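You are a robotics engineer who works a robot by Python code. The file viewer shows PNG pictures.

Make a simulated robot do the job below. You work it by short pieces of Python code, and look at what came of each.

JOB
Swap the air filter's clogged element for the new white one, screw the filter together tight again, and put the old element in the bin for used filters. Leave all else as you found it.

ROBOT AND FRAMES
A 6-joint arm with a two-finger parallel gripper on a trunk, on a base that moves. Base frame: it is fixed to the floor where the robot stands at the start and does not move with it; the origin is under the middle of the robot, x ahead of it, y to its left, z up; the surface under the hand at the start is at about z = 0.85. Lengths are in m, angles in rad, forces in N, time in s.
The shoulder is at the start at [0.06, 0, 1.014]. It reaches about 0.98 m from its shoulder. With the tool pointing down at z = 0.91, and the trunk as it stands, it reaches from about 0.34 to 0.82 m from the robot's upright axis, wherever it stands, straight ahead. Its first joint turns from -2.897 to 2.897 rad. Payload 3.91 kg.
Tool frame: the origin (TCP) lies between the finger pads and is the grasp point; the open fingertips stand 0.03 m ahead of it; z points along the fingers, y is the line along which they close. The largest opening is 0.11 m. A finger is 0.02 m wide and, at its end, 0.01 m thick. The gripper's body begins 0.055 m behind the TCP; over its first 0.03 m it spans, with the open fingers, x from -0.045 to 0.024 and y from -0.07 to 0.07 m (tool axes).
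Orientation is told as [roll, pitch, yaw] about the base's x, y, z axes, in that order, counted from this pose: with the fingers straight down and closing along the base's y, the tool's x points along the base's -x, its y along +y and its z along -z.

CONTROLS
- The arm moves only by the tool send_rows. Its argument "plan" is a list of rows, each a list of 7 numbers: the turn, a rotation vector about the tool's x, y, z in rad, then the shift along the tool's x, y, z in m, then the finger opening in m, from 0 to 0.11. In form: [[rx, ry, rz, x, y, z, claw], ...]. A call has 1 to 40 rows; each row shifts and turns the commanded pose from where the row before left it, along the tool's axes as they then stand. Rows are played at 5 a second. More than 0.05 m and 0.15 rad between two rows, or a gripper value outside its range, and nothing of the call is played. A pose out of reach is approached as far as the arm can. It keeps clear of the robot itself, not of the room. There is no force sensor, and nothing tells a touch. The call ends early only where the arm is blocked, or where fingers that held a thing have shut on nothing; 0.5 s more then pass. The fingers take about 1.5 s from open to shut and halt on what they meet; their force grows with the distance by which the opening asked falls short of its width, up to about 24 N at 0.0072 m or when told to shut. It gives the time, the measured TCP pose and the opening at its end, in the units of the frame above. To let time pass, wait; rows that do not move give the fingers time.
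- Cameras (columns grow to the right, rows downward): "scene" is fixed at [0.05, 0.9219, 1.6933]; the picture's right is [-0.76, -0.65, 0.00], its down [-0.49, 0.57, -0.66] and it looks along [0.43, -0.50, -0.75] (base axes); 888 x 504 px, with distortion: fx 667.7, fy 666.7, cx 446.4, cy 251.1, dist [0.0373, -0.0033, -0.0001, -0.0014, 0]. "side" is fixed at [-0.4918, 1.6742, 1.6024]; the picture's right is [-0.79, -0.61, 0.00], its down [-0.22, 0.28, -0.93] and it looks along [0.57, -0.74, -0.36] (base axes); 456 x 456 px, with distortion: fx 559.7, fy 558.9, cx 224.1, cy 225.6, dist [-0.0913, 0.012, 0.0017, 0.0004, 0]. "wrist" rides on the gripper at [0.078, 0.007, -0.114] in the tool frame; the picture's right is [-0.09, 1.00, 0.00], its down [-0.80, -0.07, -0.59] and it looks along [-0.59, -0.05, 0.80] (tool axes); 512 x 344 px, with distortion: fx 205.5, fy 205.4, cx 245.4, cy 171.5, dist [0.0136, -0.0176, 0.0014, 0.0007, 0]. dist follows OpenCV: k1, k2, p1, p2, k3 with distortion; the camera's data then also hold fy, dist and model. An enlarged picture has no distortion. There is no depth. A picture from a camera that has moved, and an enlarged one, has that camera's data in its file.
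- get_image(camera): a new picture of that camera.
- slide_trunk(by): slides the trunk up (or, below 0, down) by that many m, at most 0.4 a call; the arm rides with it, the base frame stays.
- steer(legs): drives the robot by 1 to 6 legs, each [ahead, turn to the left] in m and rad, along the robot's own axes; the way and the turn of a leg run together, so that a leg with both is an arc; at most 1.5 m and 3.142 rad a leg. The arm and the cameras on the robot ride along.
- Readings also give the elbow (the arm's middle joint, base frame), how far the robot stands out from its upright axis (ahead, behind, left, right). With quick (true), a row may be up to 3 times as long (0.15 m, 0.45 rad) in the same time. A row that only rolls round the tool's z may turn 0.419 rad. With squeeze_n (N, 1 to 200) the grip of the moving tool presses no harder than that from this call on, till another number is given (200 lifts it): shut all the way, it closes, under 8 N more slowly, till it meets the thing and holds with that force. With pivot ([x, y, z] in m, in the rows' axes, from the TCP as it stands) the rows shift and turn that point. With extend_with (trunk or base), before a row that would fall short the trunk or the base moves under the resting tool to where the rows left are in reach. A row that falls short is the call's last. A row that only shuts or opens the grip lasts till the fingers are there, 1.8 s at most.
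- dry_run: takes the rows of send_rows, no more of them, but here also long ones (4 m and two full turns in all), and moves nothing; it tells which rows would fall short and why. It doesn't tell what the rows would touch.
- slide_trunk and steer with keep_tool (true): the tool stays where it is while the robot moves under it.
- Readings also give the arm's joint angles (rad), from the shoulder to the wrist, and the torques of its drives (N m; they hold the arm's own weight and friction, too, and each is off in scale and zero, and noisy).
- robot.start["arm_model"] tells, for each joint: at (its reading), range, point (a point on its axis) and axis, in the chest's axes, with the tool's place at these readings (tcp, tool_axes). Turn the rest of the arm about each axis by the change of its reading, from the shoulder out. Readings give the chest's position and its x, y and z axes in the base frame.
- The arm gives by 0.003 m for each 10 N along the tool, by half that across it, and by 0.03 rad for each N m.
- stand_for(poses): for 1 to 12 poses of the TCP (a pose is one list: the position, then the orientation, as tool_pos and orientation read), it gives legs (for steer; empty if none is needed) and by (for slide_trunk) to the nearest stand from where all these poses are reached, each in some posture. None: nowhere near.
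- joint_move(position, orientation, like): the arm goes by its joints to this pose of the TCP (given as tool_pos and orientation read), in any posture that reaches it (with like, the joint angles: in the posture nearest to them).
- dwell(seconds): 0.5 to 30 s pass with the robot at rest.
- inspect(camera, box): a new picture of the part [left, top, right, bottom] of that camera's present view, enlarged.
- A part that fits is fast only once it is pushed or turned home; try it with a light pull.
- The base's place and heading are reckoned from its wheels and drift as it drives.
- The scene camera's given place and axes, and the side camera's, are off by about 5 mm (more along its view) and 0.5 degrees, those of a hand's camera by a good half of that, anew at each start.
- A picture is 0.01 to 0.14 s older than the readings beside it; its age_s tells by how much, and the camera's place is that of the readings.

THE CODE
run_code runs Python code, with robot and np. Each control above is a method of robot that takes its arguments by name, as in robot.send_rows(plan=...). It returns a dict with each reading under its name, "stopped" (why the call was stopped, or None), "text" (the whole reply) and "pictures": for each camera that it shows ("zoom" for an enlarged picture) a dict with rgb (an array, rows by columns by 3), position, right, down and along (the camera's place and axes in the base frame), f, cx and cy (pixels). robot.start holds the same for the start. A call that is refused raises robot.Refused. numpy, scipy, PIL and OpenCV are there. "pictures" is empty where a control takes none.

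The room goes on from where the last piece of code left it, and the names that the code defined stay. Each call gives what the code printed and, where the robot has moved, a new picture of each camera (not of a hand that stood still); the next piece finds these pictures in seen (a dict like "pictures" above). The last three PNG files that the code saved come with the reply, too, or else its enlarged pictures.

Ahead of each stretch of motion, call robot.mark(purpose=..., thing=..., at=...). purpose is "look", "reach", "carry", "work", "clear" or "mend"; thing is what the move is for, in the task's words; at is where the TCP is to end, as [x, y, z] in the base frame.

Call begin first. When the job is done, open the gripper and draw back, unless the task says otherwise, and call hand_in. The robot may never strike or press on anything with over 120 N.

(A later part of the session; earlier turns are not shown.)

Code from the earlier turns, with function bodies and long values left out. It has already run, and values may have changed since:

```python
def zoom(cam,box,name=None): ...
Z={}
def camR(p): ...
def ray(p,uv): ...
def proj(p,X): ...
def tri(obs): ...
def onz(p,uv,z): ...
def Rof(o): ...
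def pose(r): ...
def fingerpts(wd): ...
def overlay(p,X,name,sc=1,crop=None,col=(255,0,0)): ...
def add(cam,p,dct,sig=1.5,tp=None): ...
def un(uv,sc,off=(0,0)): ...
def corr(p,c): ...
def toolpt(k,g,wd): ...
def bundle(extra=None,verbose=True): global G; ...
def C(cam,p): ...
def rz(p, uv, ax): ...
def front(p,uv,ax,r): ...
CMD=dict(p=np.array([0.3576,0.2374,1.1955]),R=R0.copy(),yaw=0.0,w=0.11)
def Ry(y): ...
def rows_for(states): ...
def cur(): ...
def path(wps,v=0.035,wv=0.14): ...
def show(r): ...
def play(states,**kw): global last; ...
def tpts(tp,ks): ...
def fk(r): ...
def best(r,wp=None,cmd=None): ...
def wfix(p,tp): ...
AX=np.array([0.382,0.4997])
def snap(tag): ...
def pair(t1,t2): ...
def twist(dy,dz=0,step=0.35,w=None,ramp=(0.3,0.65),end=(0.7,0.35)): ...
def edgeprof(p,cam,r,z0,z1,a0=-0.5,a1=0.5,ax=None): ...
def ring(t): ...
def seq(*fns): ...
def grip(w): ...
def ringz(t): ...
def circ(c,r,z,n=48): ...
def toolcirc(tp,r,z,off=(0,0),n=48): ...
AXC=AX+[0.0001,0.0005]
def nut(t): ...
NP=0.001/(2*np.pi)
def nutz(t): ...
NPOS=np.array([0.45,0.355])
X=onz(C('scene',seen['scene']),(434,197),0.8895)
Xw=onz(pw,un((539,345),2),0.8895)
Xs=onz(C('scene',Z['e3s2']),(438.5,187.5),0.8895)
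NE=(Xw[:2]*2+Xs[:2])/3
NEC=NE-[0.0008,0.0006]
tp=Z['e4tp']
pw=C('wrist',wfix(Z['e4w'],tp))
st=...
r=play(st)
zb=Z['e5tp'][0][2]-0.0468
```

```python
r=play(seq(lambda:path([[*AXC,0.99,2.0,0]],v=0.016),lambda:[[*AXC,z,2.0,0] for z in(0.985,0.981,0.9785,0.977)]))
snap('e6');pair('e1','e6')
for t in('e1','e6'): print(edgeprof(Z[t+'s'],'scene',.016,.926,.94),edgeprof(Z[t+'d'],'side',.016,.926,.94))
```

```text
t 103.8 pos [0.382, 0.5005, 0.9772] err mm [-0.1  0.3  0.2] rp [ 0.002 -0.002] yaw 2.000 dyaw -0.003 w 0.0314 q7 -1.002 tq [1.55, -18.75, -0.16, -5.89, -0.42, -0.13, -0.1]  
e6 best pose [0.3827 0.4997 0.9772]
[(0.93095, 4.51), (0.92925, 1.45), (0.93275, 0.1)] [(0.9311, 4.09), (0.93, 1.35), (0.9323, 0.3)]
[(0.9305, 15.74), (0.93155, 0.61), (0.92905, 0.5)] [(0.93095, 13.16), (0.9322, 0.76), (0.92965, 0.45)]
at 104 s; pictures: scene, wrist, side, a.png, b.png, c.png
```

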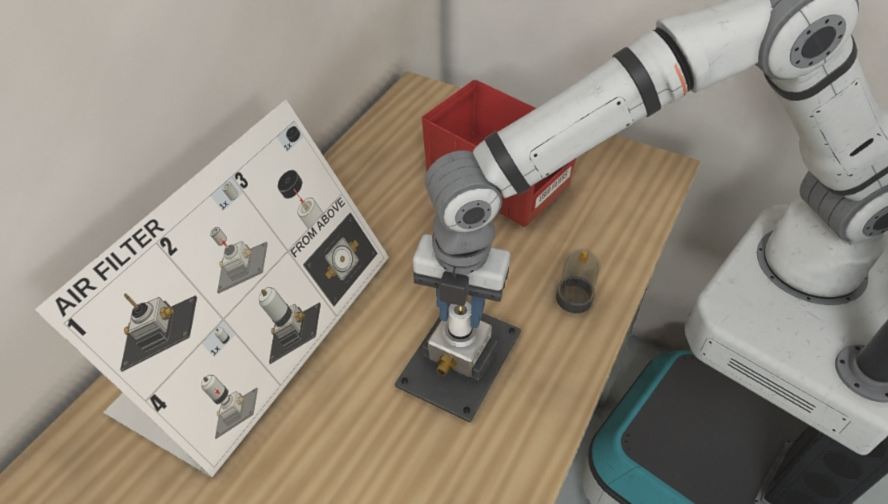

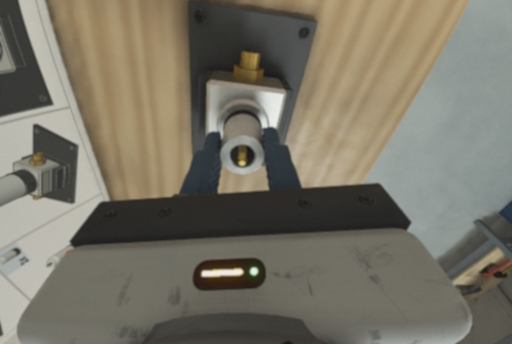

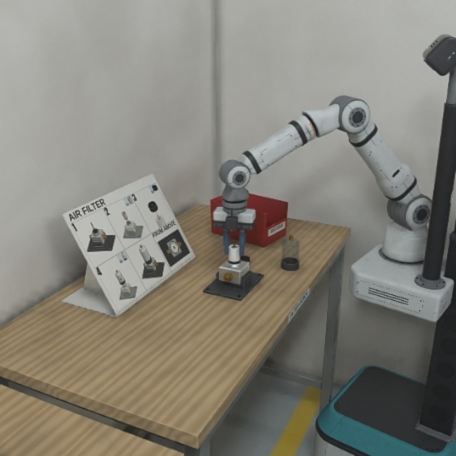

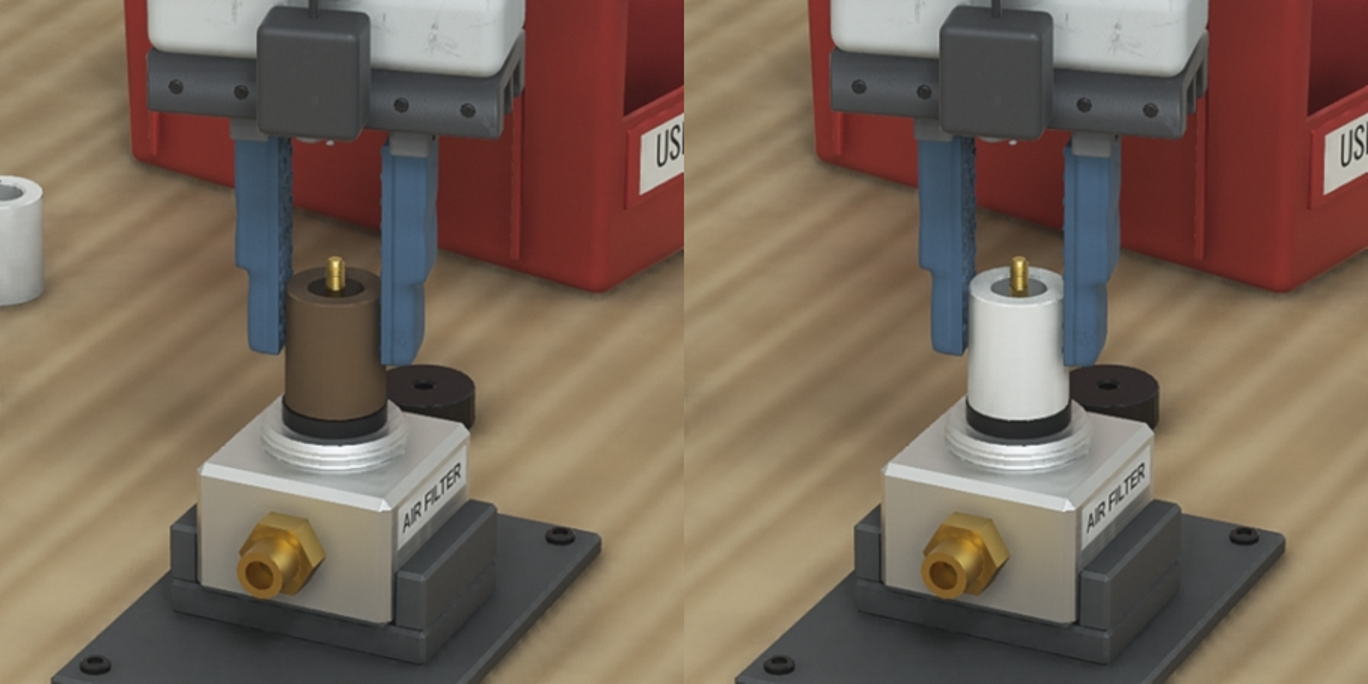

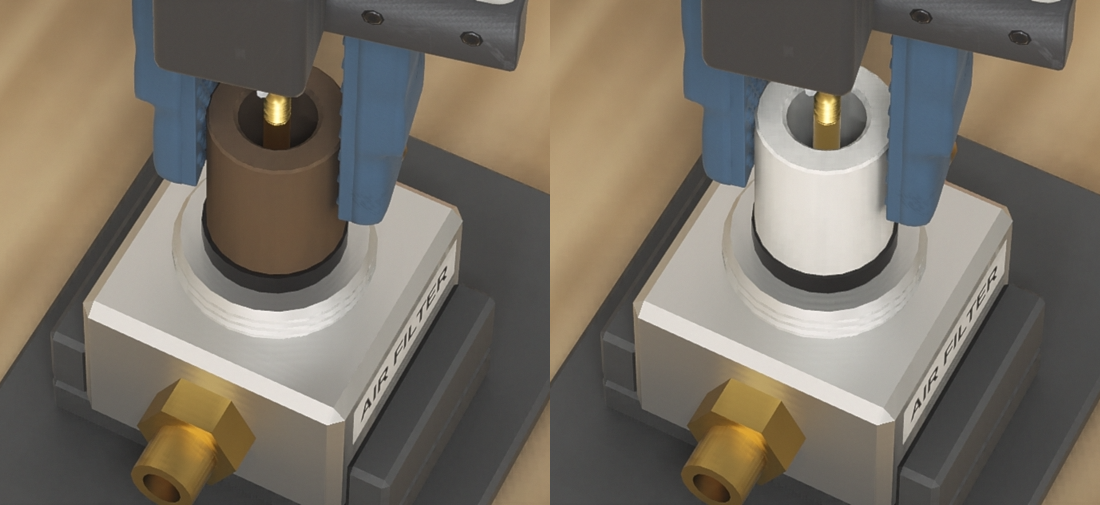

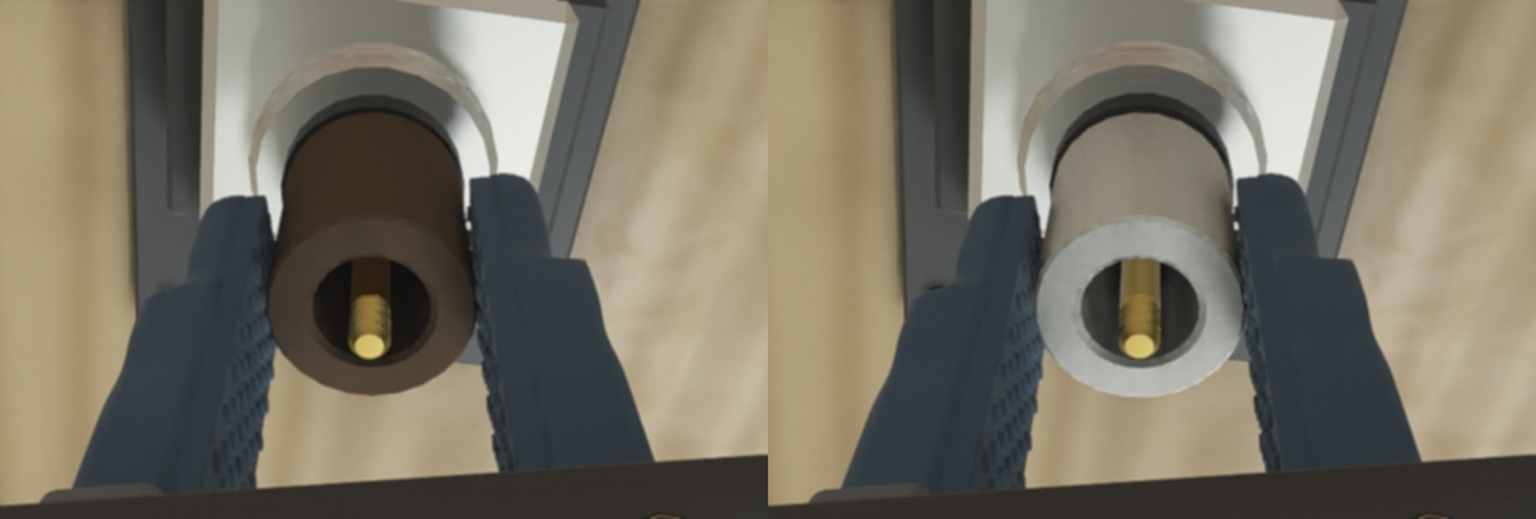

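```python
robot.mark(purpose='clear',thing="the new element",at=[*AXC,1.025])
r=play(grip(0.054))
NPC=NPOS+[0,0.0003]
robot.mark(purpose='reach',thing="the black nut",at=[*NPC,0.883])
st=path([[*AXC,1.005,2.05,.054],[*(AXC+[.001,-.002]),1.026,2.15,.055],[0.408,0.445,1.035,2.45,.056],[0.441,0.375,0.985,2.85,.057],[*NPC,0.93,3.05,.058],[*NPC,0.903,3.1,.058]],v=0.03)
print(np.array(st));r=play(st);snap('m0');pair('n10','m0')
tp=Z['m0tp'];pw=C('wrist',wfix(Z['m0w'],tp))
overlay(pw,np.r_[toolcirc(tp,.018,tp[0][2]-.8635),toolcirc(tp,.004,tp[0][2]-.8645,n=12)],'c.png',2)
```

```text
t 104.6 pos [0.3827, 0.5, 0.9746] err mm [ 0.6 -0.2 -2.4] rp [ 0.002 -0.002] yaw 2.000 dyaw -0.003 w 0.0544 q7 -1.004 tq [-0.55, -22.47, -0.12, -7.7, -0.19, 0.0, 0.03]  
[[0.3821 0.5002 0.9926 2.0194 0.054 ]
 [0.3826 0.4993 1.0207 2.1106 0.0546]
 [0.3878 0.4882 1.0307 2.2428 0.0554]
 [0.3996 0.463  1.0342 2.3634 0.0558]
 [0.4113 0.438  1.0343 2.4887 0.0561]
 [0.4224 0.4144 1.024  2.6139 0.0564]
 [0.4322 0.3938 1.0074 2.7263 0.0566]
 [0.4404 0.3762 0.9868 2.8402 0.057 ]
 [0.4465 0.3631 0.9625 2.9496 0.0575]
 [0.4499 0.3556 0.9356 3.036  0.058 ]
 [0.45   0.3553 0.9129 3.0849 0.058 ]
 [0.45   0.3553 0.903  3.1    0.058 ]]
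t 107.5 pos [0.4509, 0.3538, 0.9006] err mm [ 0.9 -1.5 -2.4] rp [-0.002 -0.003] yaw 3.100 dyaw 0.002 w 0.0574 q7 -2.37 tq [0.06, -20.61, -0.48, -6.89, -0.17, 0.07, -0.02]  
m0 best pose [0.4515 0.3543 0.901 ]
at 107 s; pictures: scene, wrist, side, a.png, b.png, c.png
```

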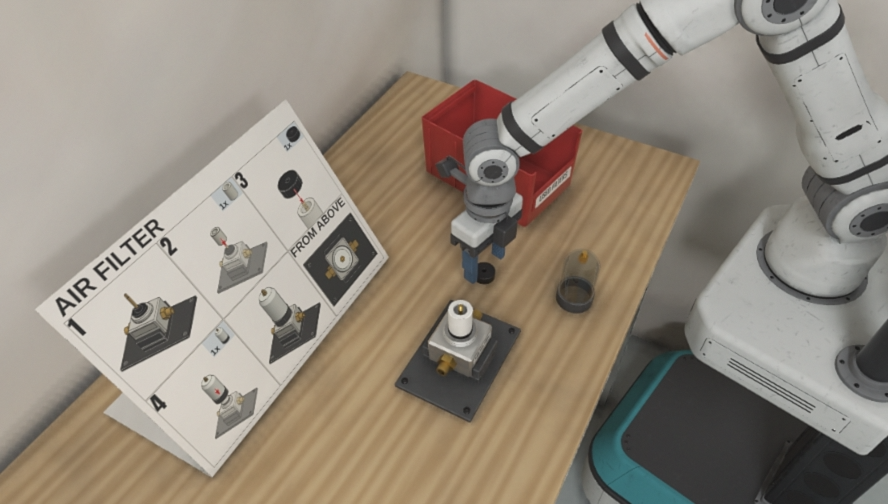

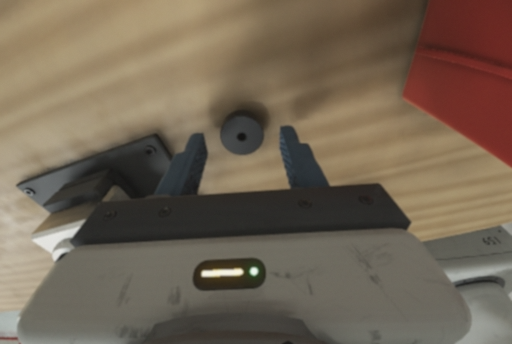

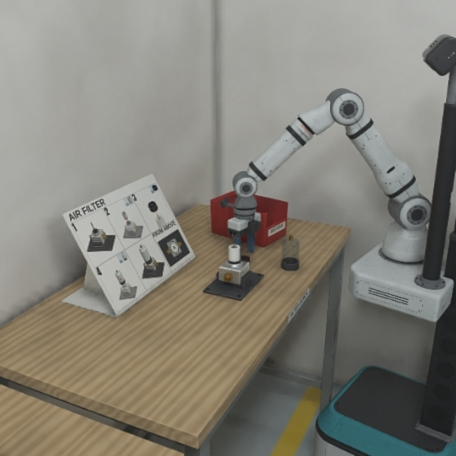

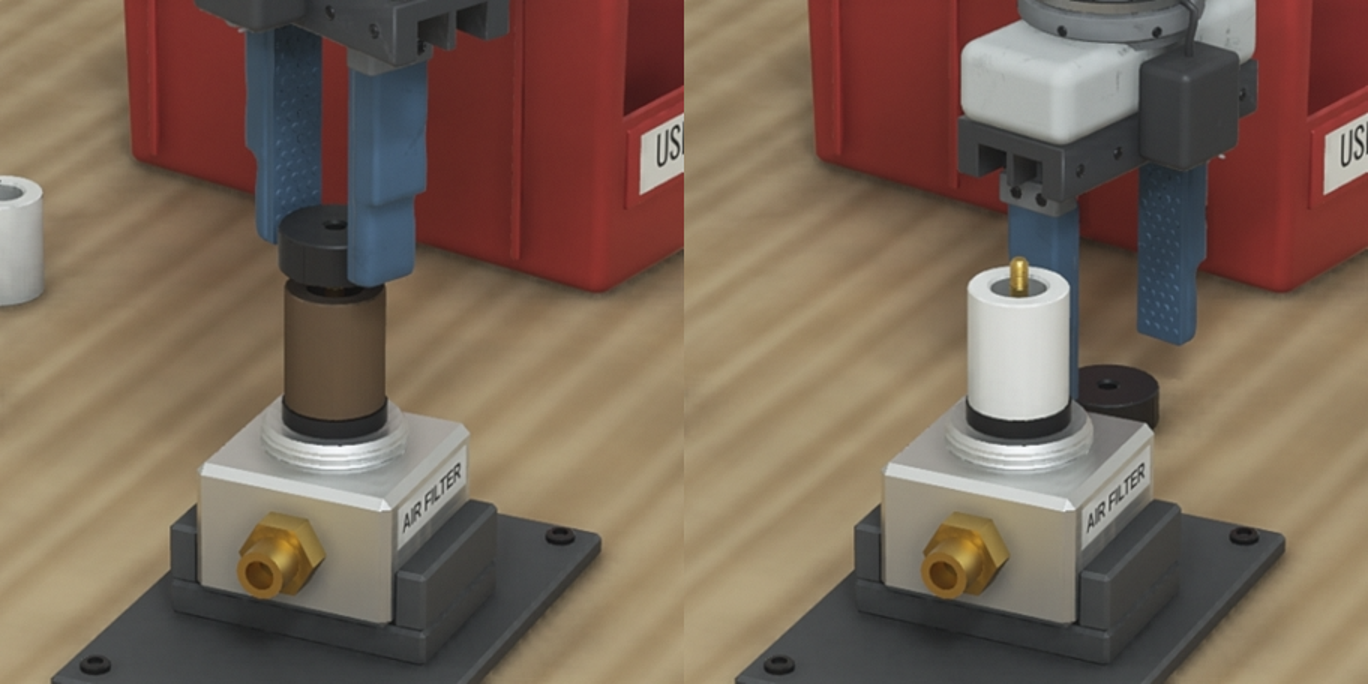

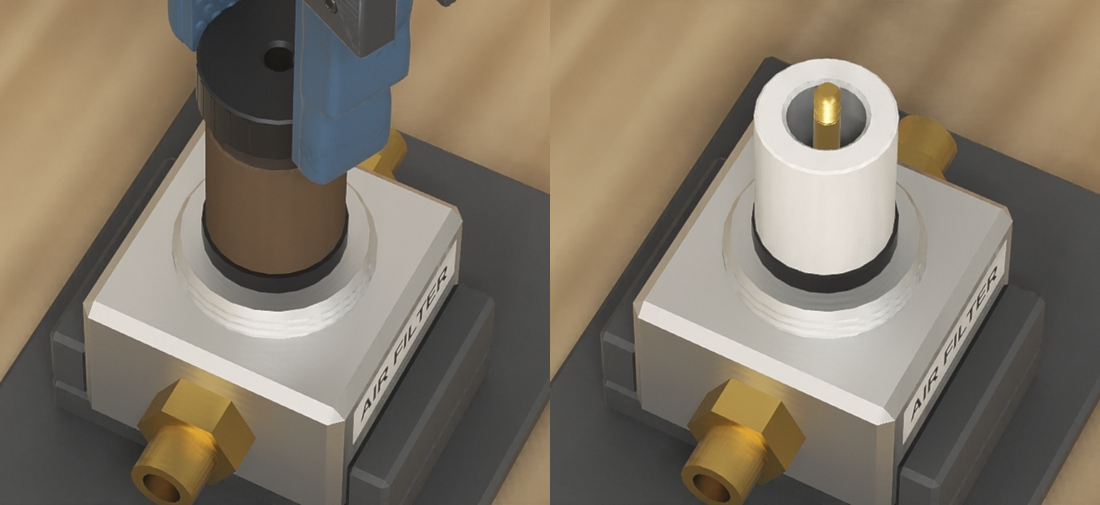

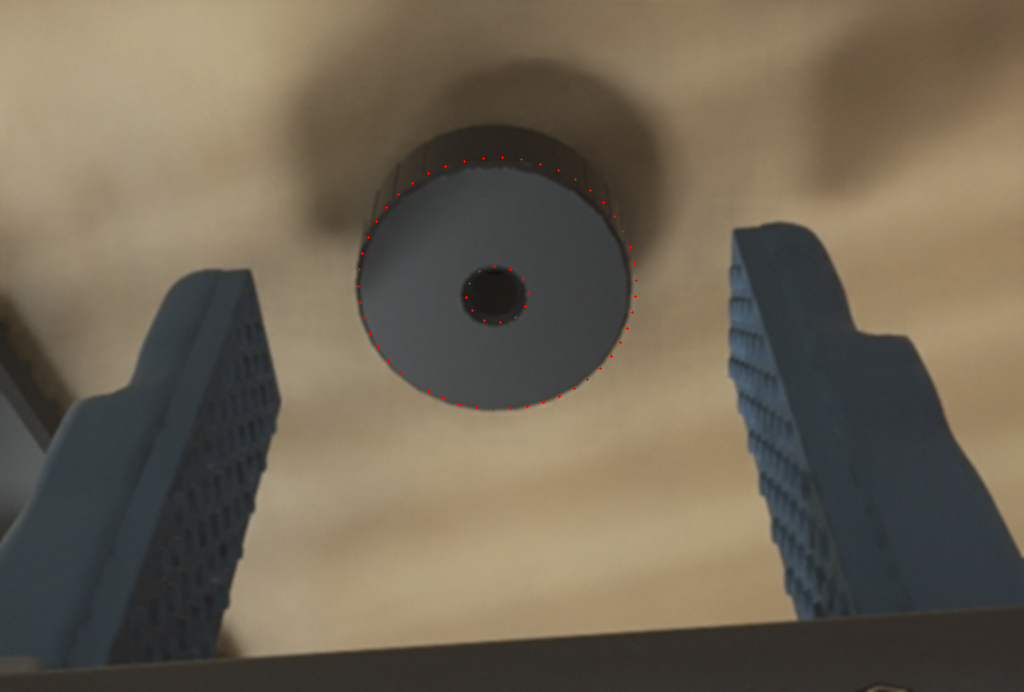

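```python
NPC=NPC+[-0.0002,0.0003]
r=play([[*NPC,0.896,3.1,.054],[*NPC,0.888,3.1,.05],[*NPC,0.8843,3.1,.047],[*NPC,0.8843,3.1,0]],squeeze_n=200);snap('m1')
assert 0.032<r['gripper_width']<0.037
robot.mark(purpose='carry',thing="the black nut, onto the filter's stem",at=[*AXC,1.007])
st=path([[*NPC,0.92,3.12,0],[0.441,0.375,0.995,3.35,0],[0.408,0.445,1.045,3.7,0],[0.3835,0.497,1.035,3.87,0],[*AXC,1.0165,3.89,0]],v=0.028)
print(np.array(st));r=play(st);snap('m2');pair('n7','m2')
```

```text
t 109.0 pos [0.4502, 0.3553, 0.8819] err mm [ 0.4 -0.3 -2.4] rp [-0.002 -0.003] yaw 3.100 dyaw 0.002 w 0.0353 q7 -2.368 tq [-0.03, -19.54, -0.41, -6.03, -0.13, 0.01, -0.01]  
m1 best pose [0.4505 0.3547 0.8819]
[[0.4498 0.3556 0.8991 3.1043 0.    ]
 [0.4497 0.3558 0.926  3.1269 0.    ]
 [0.4479 0.3597 0.9525 3.1867 0.    ]
 [0.4444 0.3674 0.978  3.276  0.    ]
 [0.4391 0.379  1.0016 3.3816 0.    ]
 [0.4312 0.396  1.0208 3.4818 0.    ]
 [0.4216 0.4162 1.0357 3.5785 0.    ]
 [0.4108 0.439  1.0445 3.676  0.    ]
 [0.3994 0.4633 1.044  3.7622 0.    ]
 [0.388  0.4873 1.0398 3.8349 0.    ]
 [0.3824 0.4995 1.0259 3.8837 0.    ]
 [0.3821 0.5002 1.0165 3.89   0.    ]]
t 111.8 pos [0.3819, 0.4986, 1.0156] err mm [-0.2 -1.6 -0.9] rp [ 0.004 -0.002] yaw 3.890 dyaw -0.005 w 0.0353 q7 -2.885 tq [0.17, -21.74, -0.37, -8.14, -0.07, -0.02, -0.02]  
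m2 best pose [0.3825 0.4984 1.0152]
at 112 s; pictures: scene, wrist, side, a.png, b.png, c.png
```

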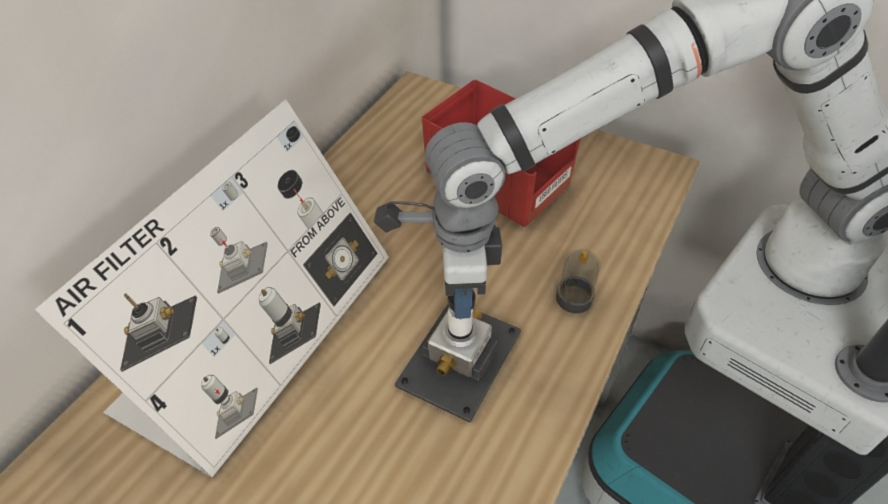

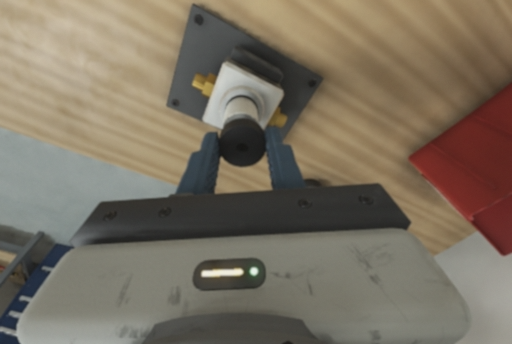

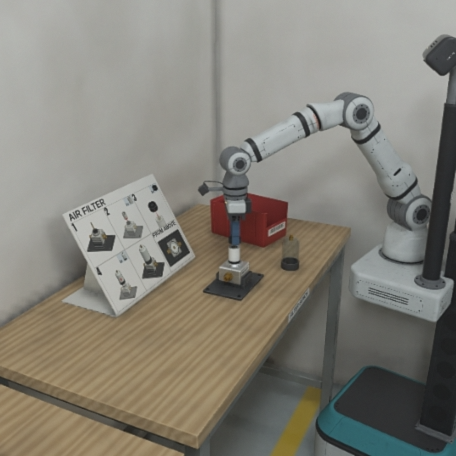

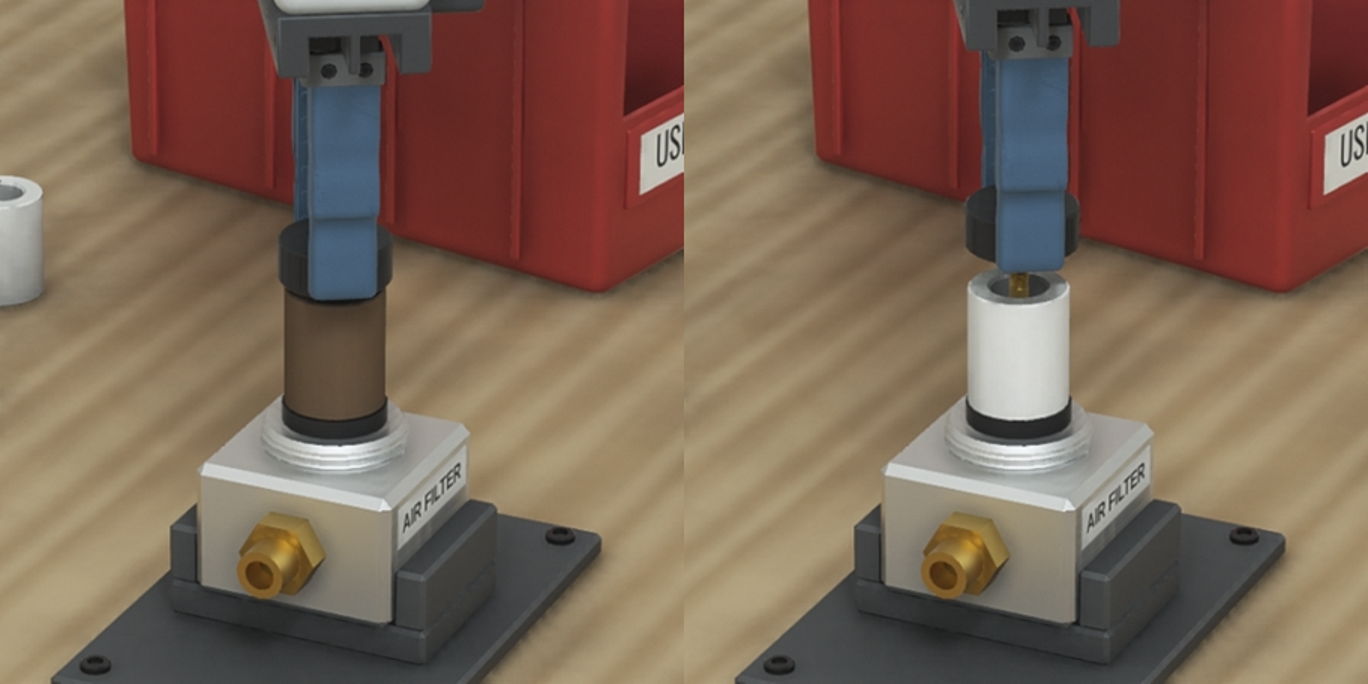

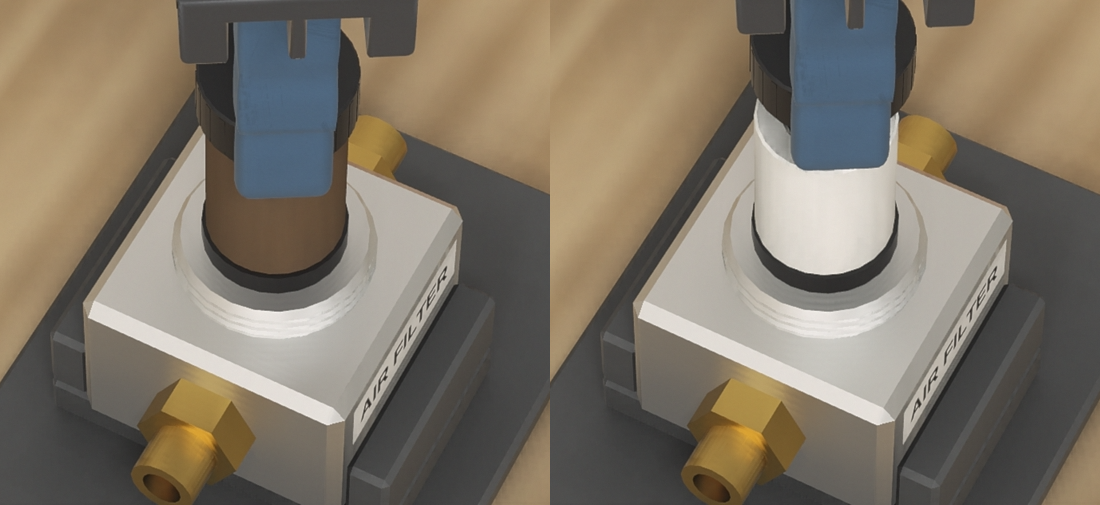

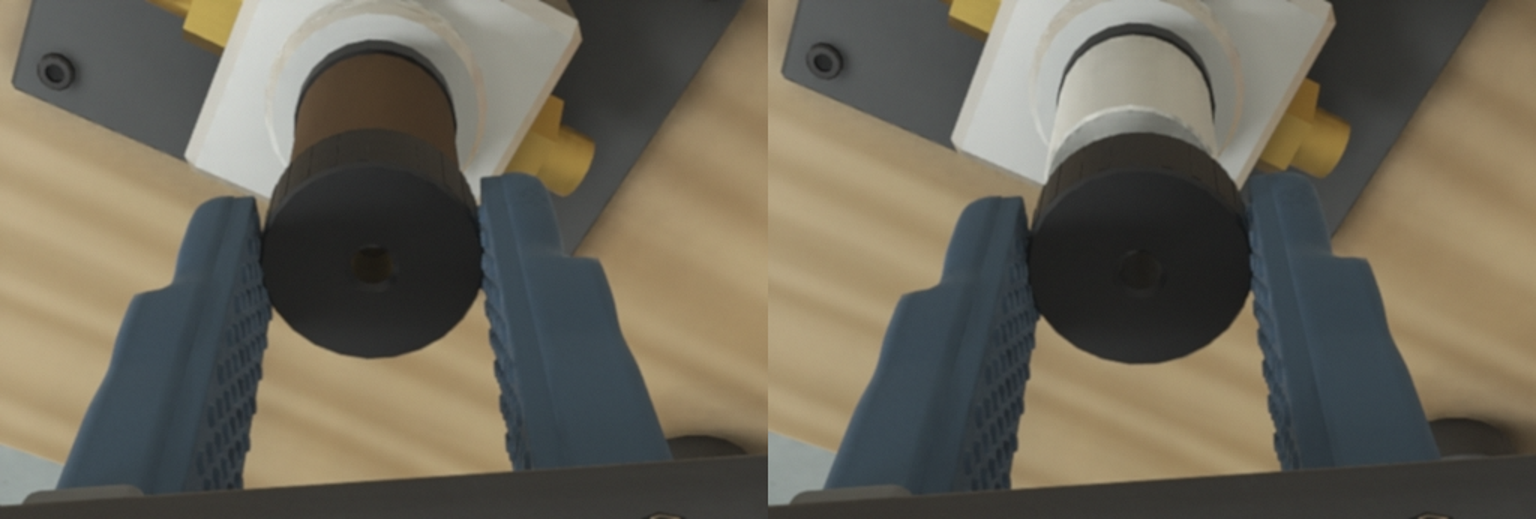

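```python
A2=AXC+[-0.0001,0.0012]
r=play([[*A2,1.015,3.89,0],[*A2,1.0135,3.89,0],[*A2,1.012,3.89,0]]);snap('m3');pair('n7','m3')
```

```text
t 112.9 pos [0.3832, 0.5012, 1.0106] err mm [ 1.2 -0.2 -1.4] rp [ 0.004 -0.002] yaw 3.890 dyaw -0.007 w 0.0353 q7 -2.885 tq [-0.13, -21.23, -0.5, -7.99, -0.12, -0.09, -0.05]  
m3 best pose [0.3828 0.5007 1.0113]
at 113 s; pictures: scene, wrist, side, a.png, b.png, c.png
```

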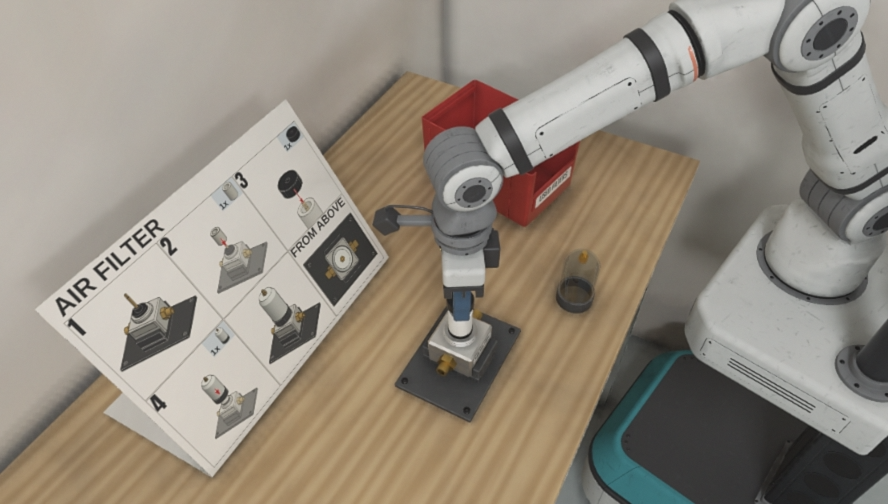

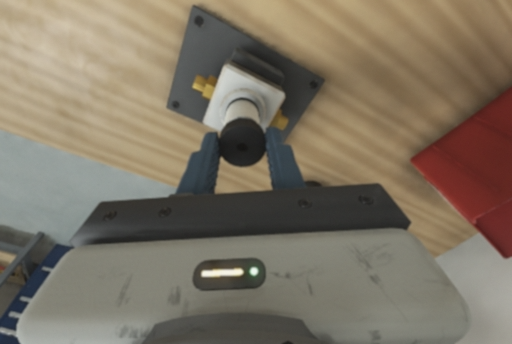

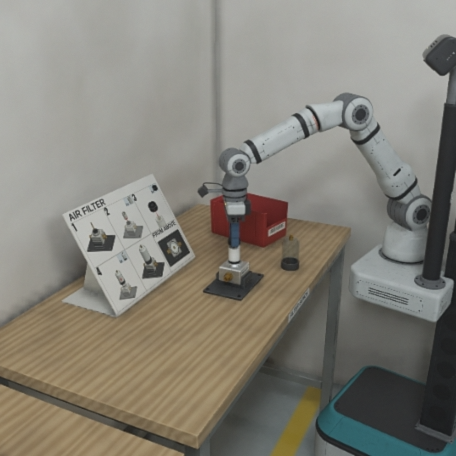

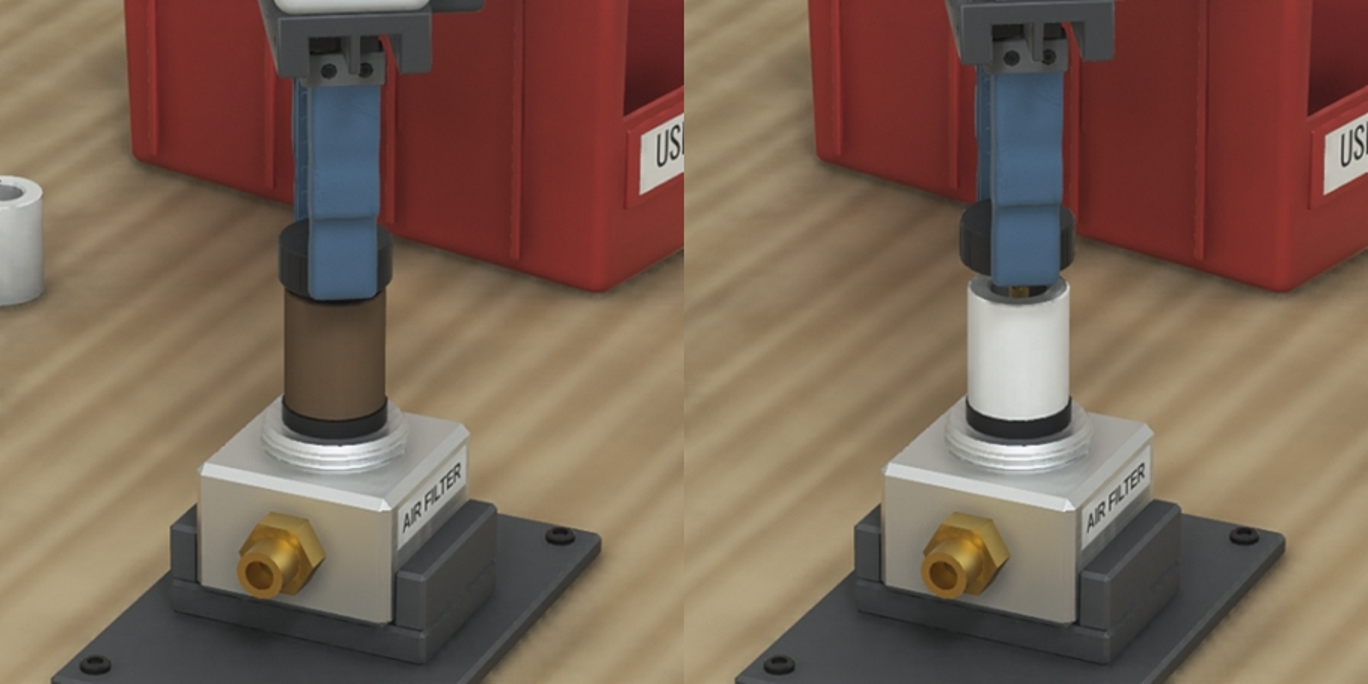

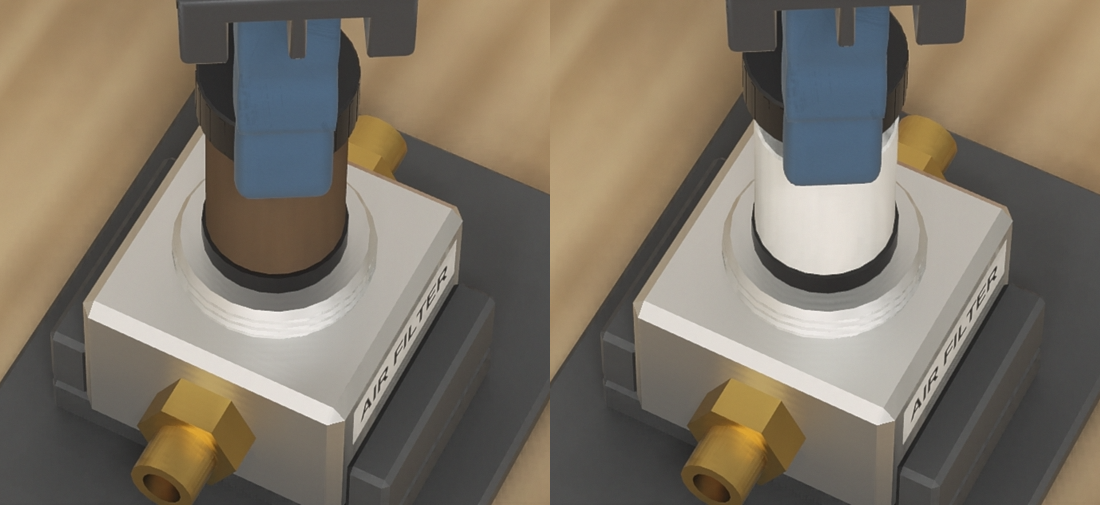

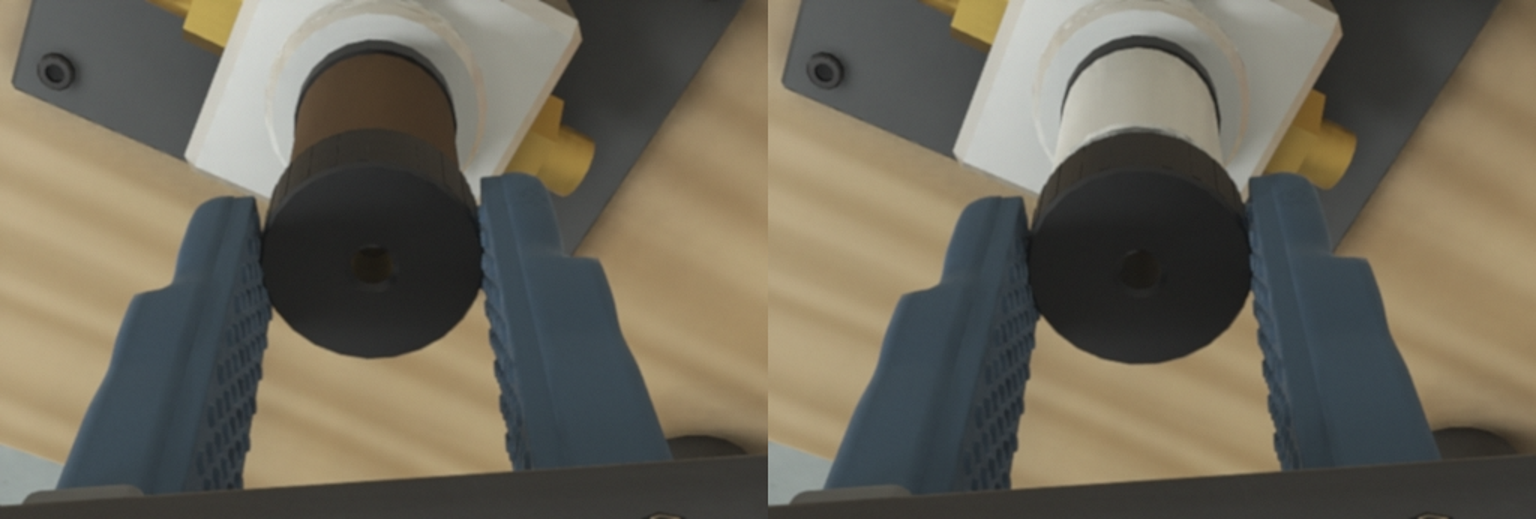

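```python
A3=A2+[-0.0005,-0.0007]
r=play([[*A3,1.0105,3.89,0],[*A3,1.0085,3.89,0],[*A3,1.007,3.89,0],[*A3,1.006,3.89,0]]);snap('m4')
if Z['m4tp'][0][2]<1.0085:
    robot.mark(purpose='work',thing="screw the black nut tight",at=[*A3,1.003])
    r=play(twist(-2.6,-NP*2.6,ramp=(.2,.4,.7),step=.35));nut_in=2.6;snap('m5');pair('m4','m5');print(nutz('m4'),nutz('m5'));nut('m5')
else: pair('n7','m4')
```

```text
t 113.8 pos [0.3822, 0.5001, 1.0059] err mm [ 0.7 -0.6 -0.1] rp [0.002 0.   ] yaw 3.890 dyaw -0.007 w 0.0353 q7 -2.885 tq [-0.6, -20.05, -0.11, -6.36, 0.08, 0.76, -0.03]  
m4 best pose [0.382  0.5001 1.0061]
t 116.4 pos [0.3826, 0.5004, 1.0055] err mm [ 1.1 -0.3 -0.1] rp [0.004 0.   ] yaw 1.290 dyaw 0.001 w 0.0353 q7 -0.295 tq [-0.06, -19.0, -0.33, -6.14, 0.03, 0.04, 0.02]  
m5 best pose [0.3828 0.5002 1.0053]
[(0.9752, 10.59), (0.97655, 0.25), (0.97375, 0.07)] [(0.97475, 10.7), (0.9761, 0.25), (0.97345, 0.21)]
m5 nut [(0.9744, 12.35), (0.97245, 0.67), (0.97565, 0.13)] [(0.9716, 11.78), (0.97455, 1.53), (0.97285, 0.41)]
at 116 s; pictures: scene, wrist, side, a.png, b.png, c.png
```

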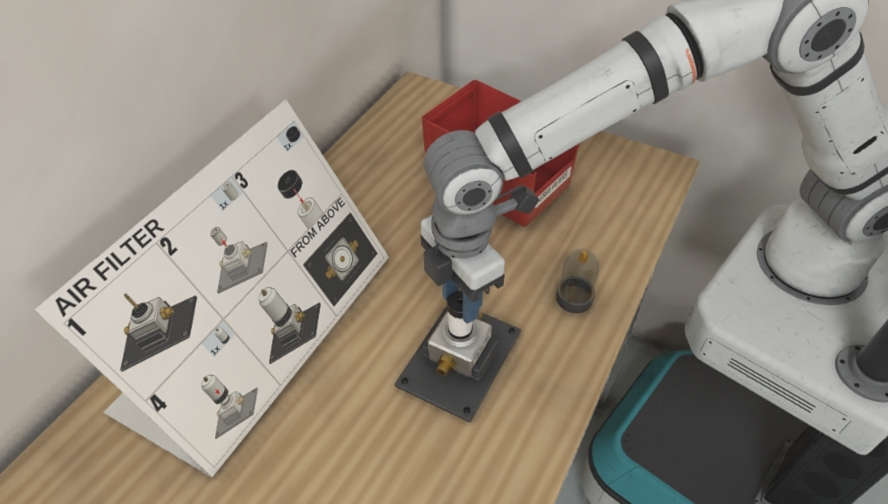

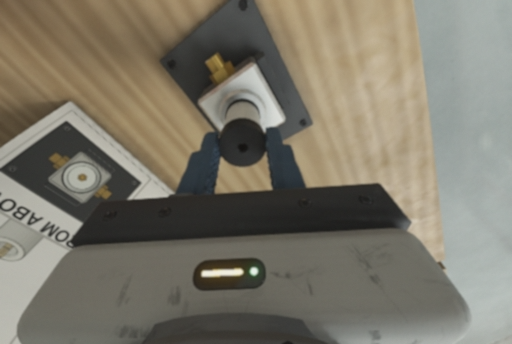

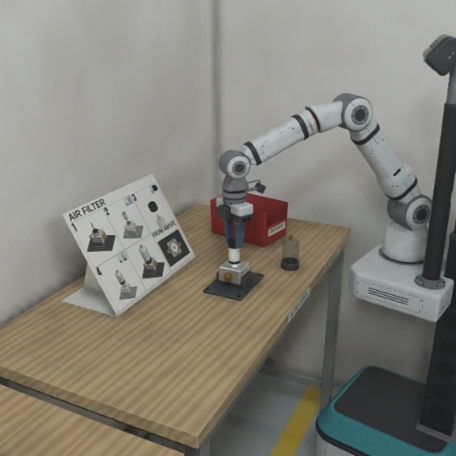

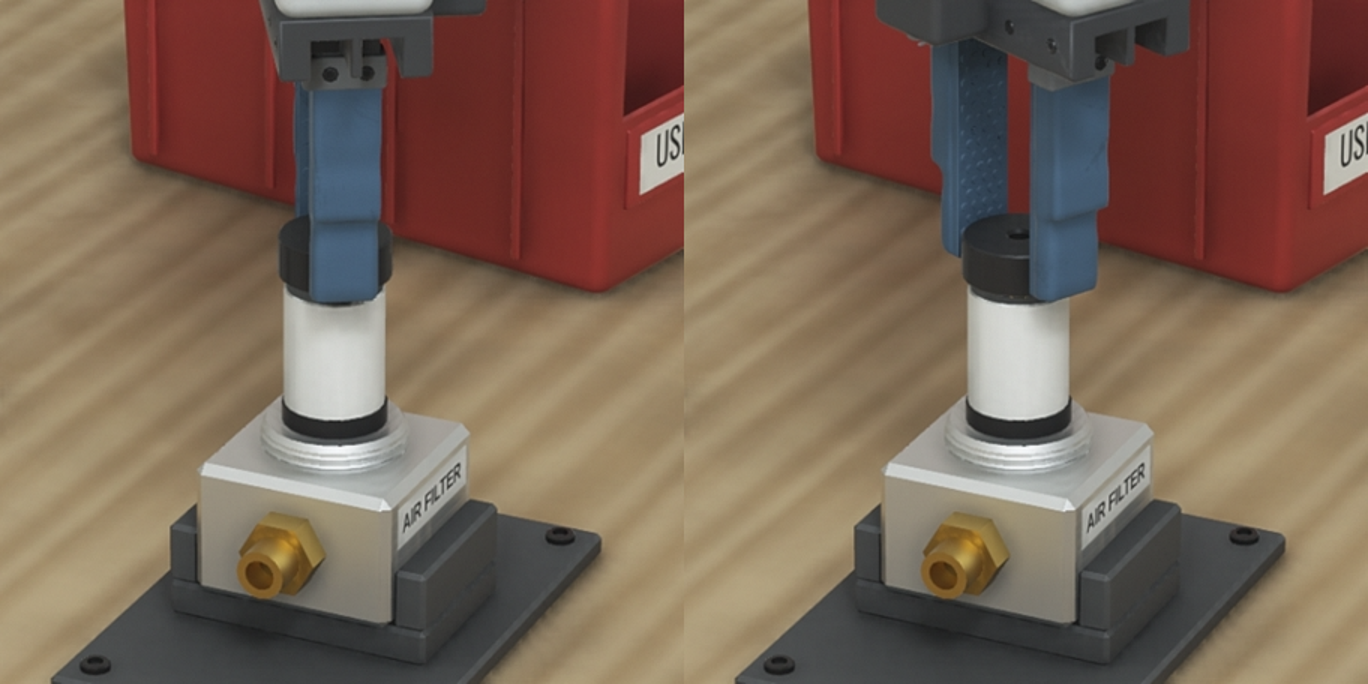

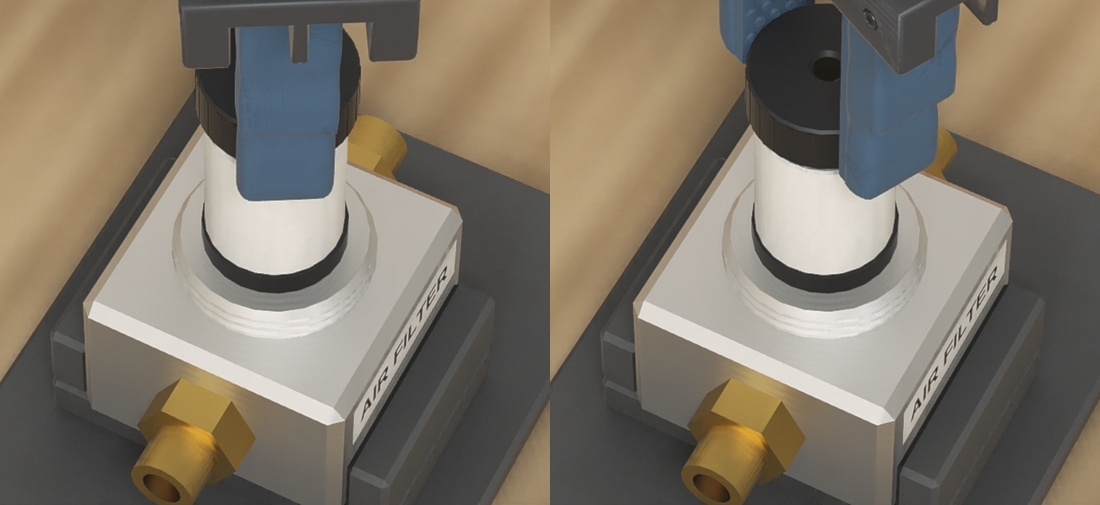

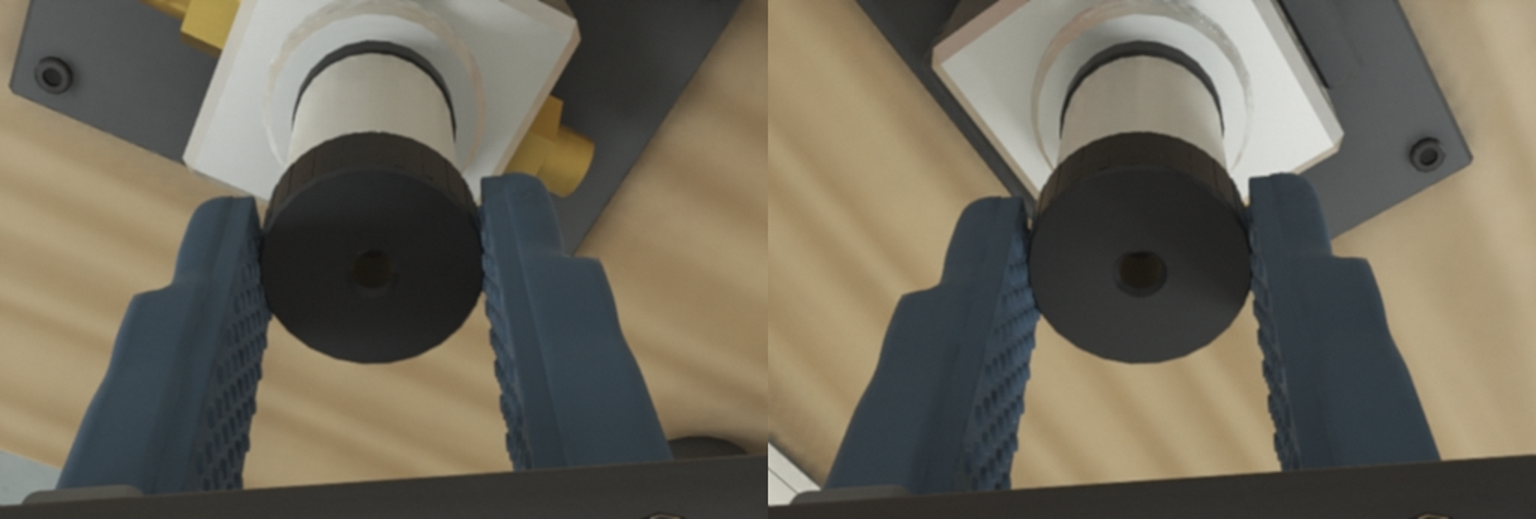

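```python
r=play(twist(-3.16,-NP*3.16,step=.4));nut_in+=3.16;snap('m6');print(nutz('m6'),.9752-NP*nut_in)
def rewind(dy,xy,z):
    s=twist(dy,z-CMD['p'][2],step=.41);c=cur()
    for q in s: q[:2]=c[:2]+(np.array(xy)-c[:2])*(q[3]-c[3])/dy
    return s
A4=np.array([0.3816,0.5003])
if abs(nutz('m6')[0][0]-(.9752-NP*nut_in))<0.0003:
    r=play(seq(lambda:grip(0.049),lambda:rewind(5.76,A4,1.0072-NP*nut_in),lambda:grip(0),lambda:twist(-5.76,-NP*5.76,step=.41)));nut_in+=5.76
    snap('m7');print(nutz('m7'),.9752-NP*nut_in);pair('m6','m7')
```

```text
t 118.7 pos [0.3811, 0.5005, 1.0054] err mm [-0.4 -0.2  0.3] rp [0.003 0.   ] yaw -1.870 dyaw 0.003 w 0.0353 q7 2.868 tq [-0.1, -18.77, -0.54, -6.29, -0.17, -0.19, 0.01]  
m6 best pose [0.3821 0.5    1.005 ]
[(0.9743, 11.29), (0.97305, 0.54), (0.9756, 0.27)] 0.9742832675277906
t 127.3 pos [0.3814, 0.5003, 1.0028] err mm [-0.2  0.  -2.6] rp [0.004 0.   ] yaw -1.870 dyaw -0.001 w 0.0352 q7 2.875 tq [0.25, -21.2, -0.27, -8.39, -0.02, 0.04, -0.01]  
m7 best pose [0.3818 0.4996 1.0031]
[(0.97335, 11.07), (0.97215, 0.51), (0.9747, 0.22)] 0.9733665350555814
at 127 s; pictures: scene, wrist, side, a.png, b.png, c.png
```

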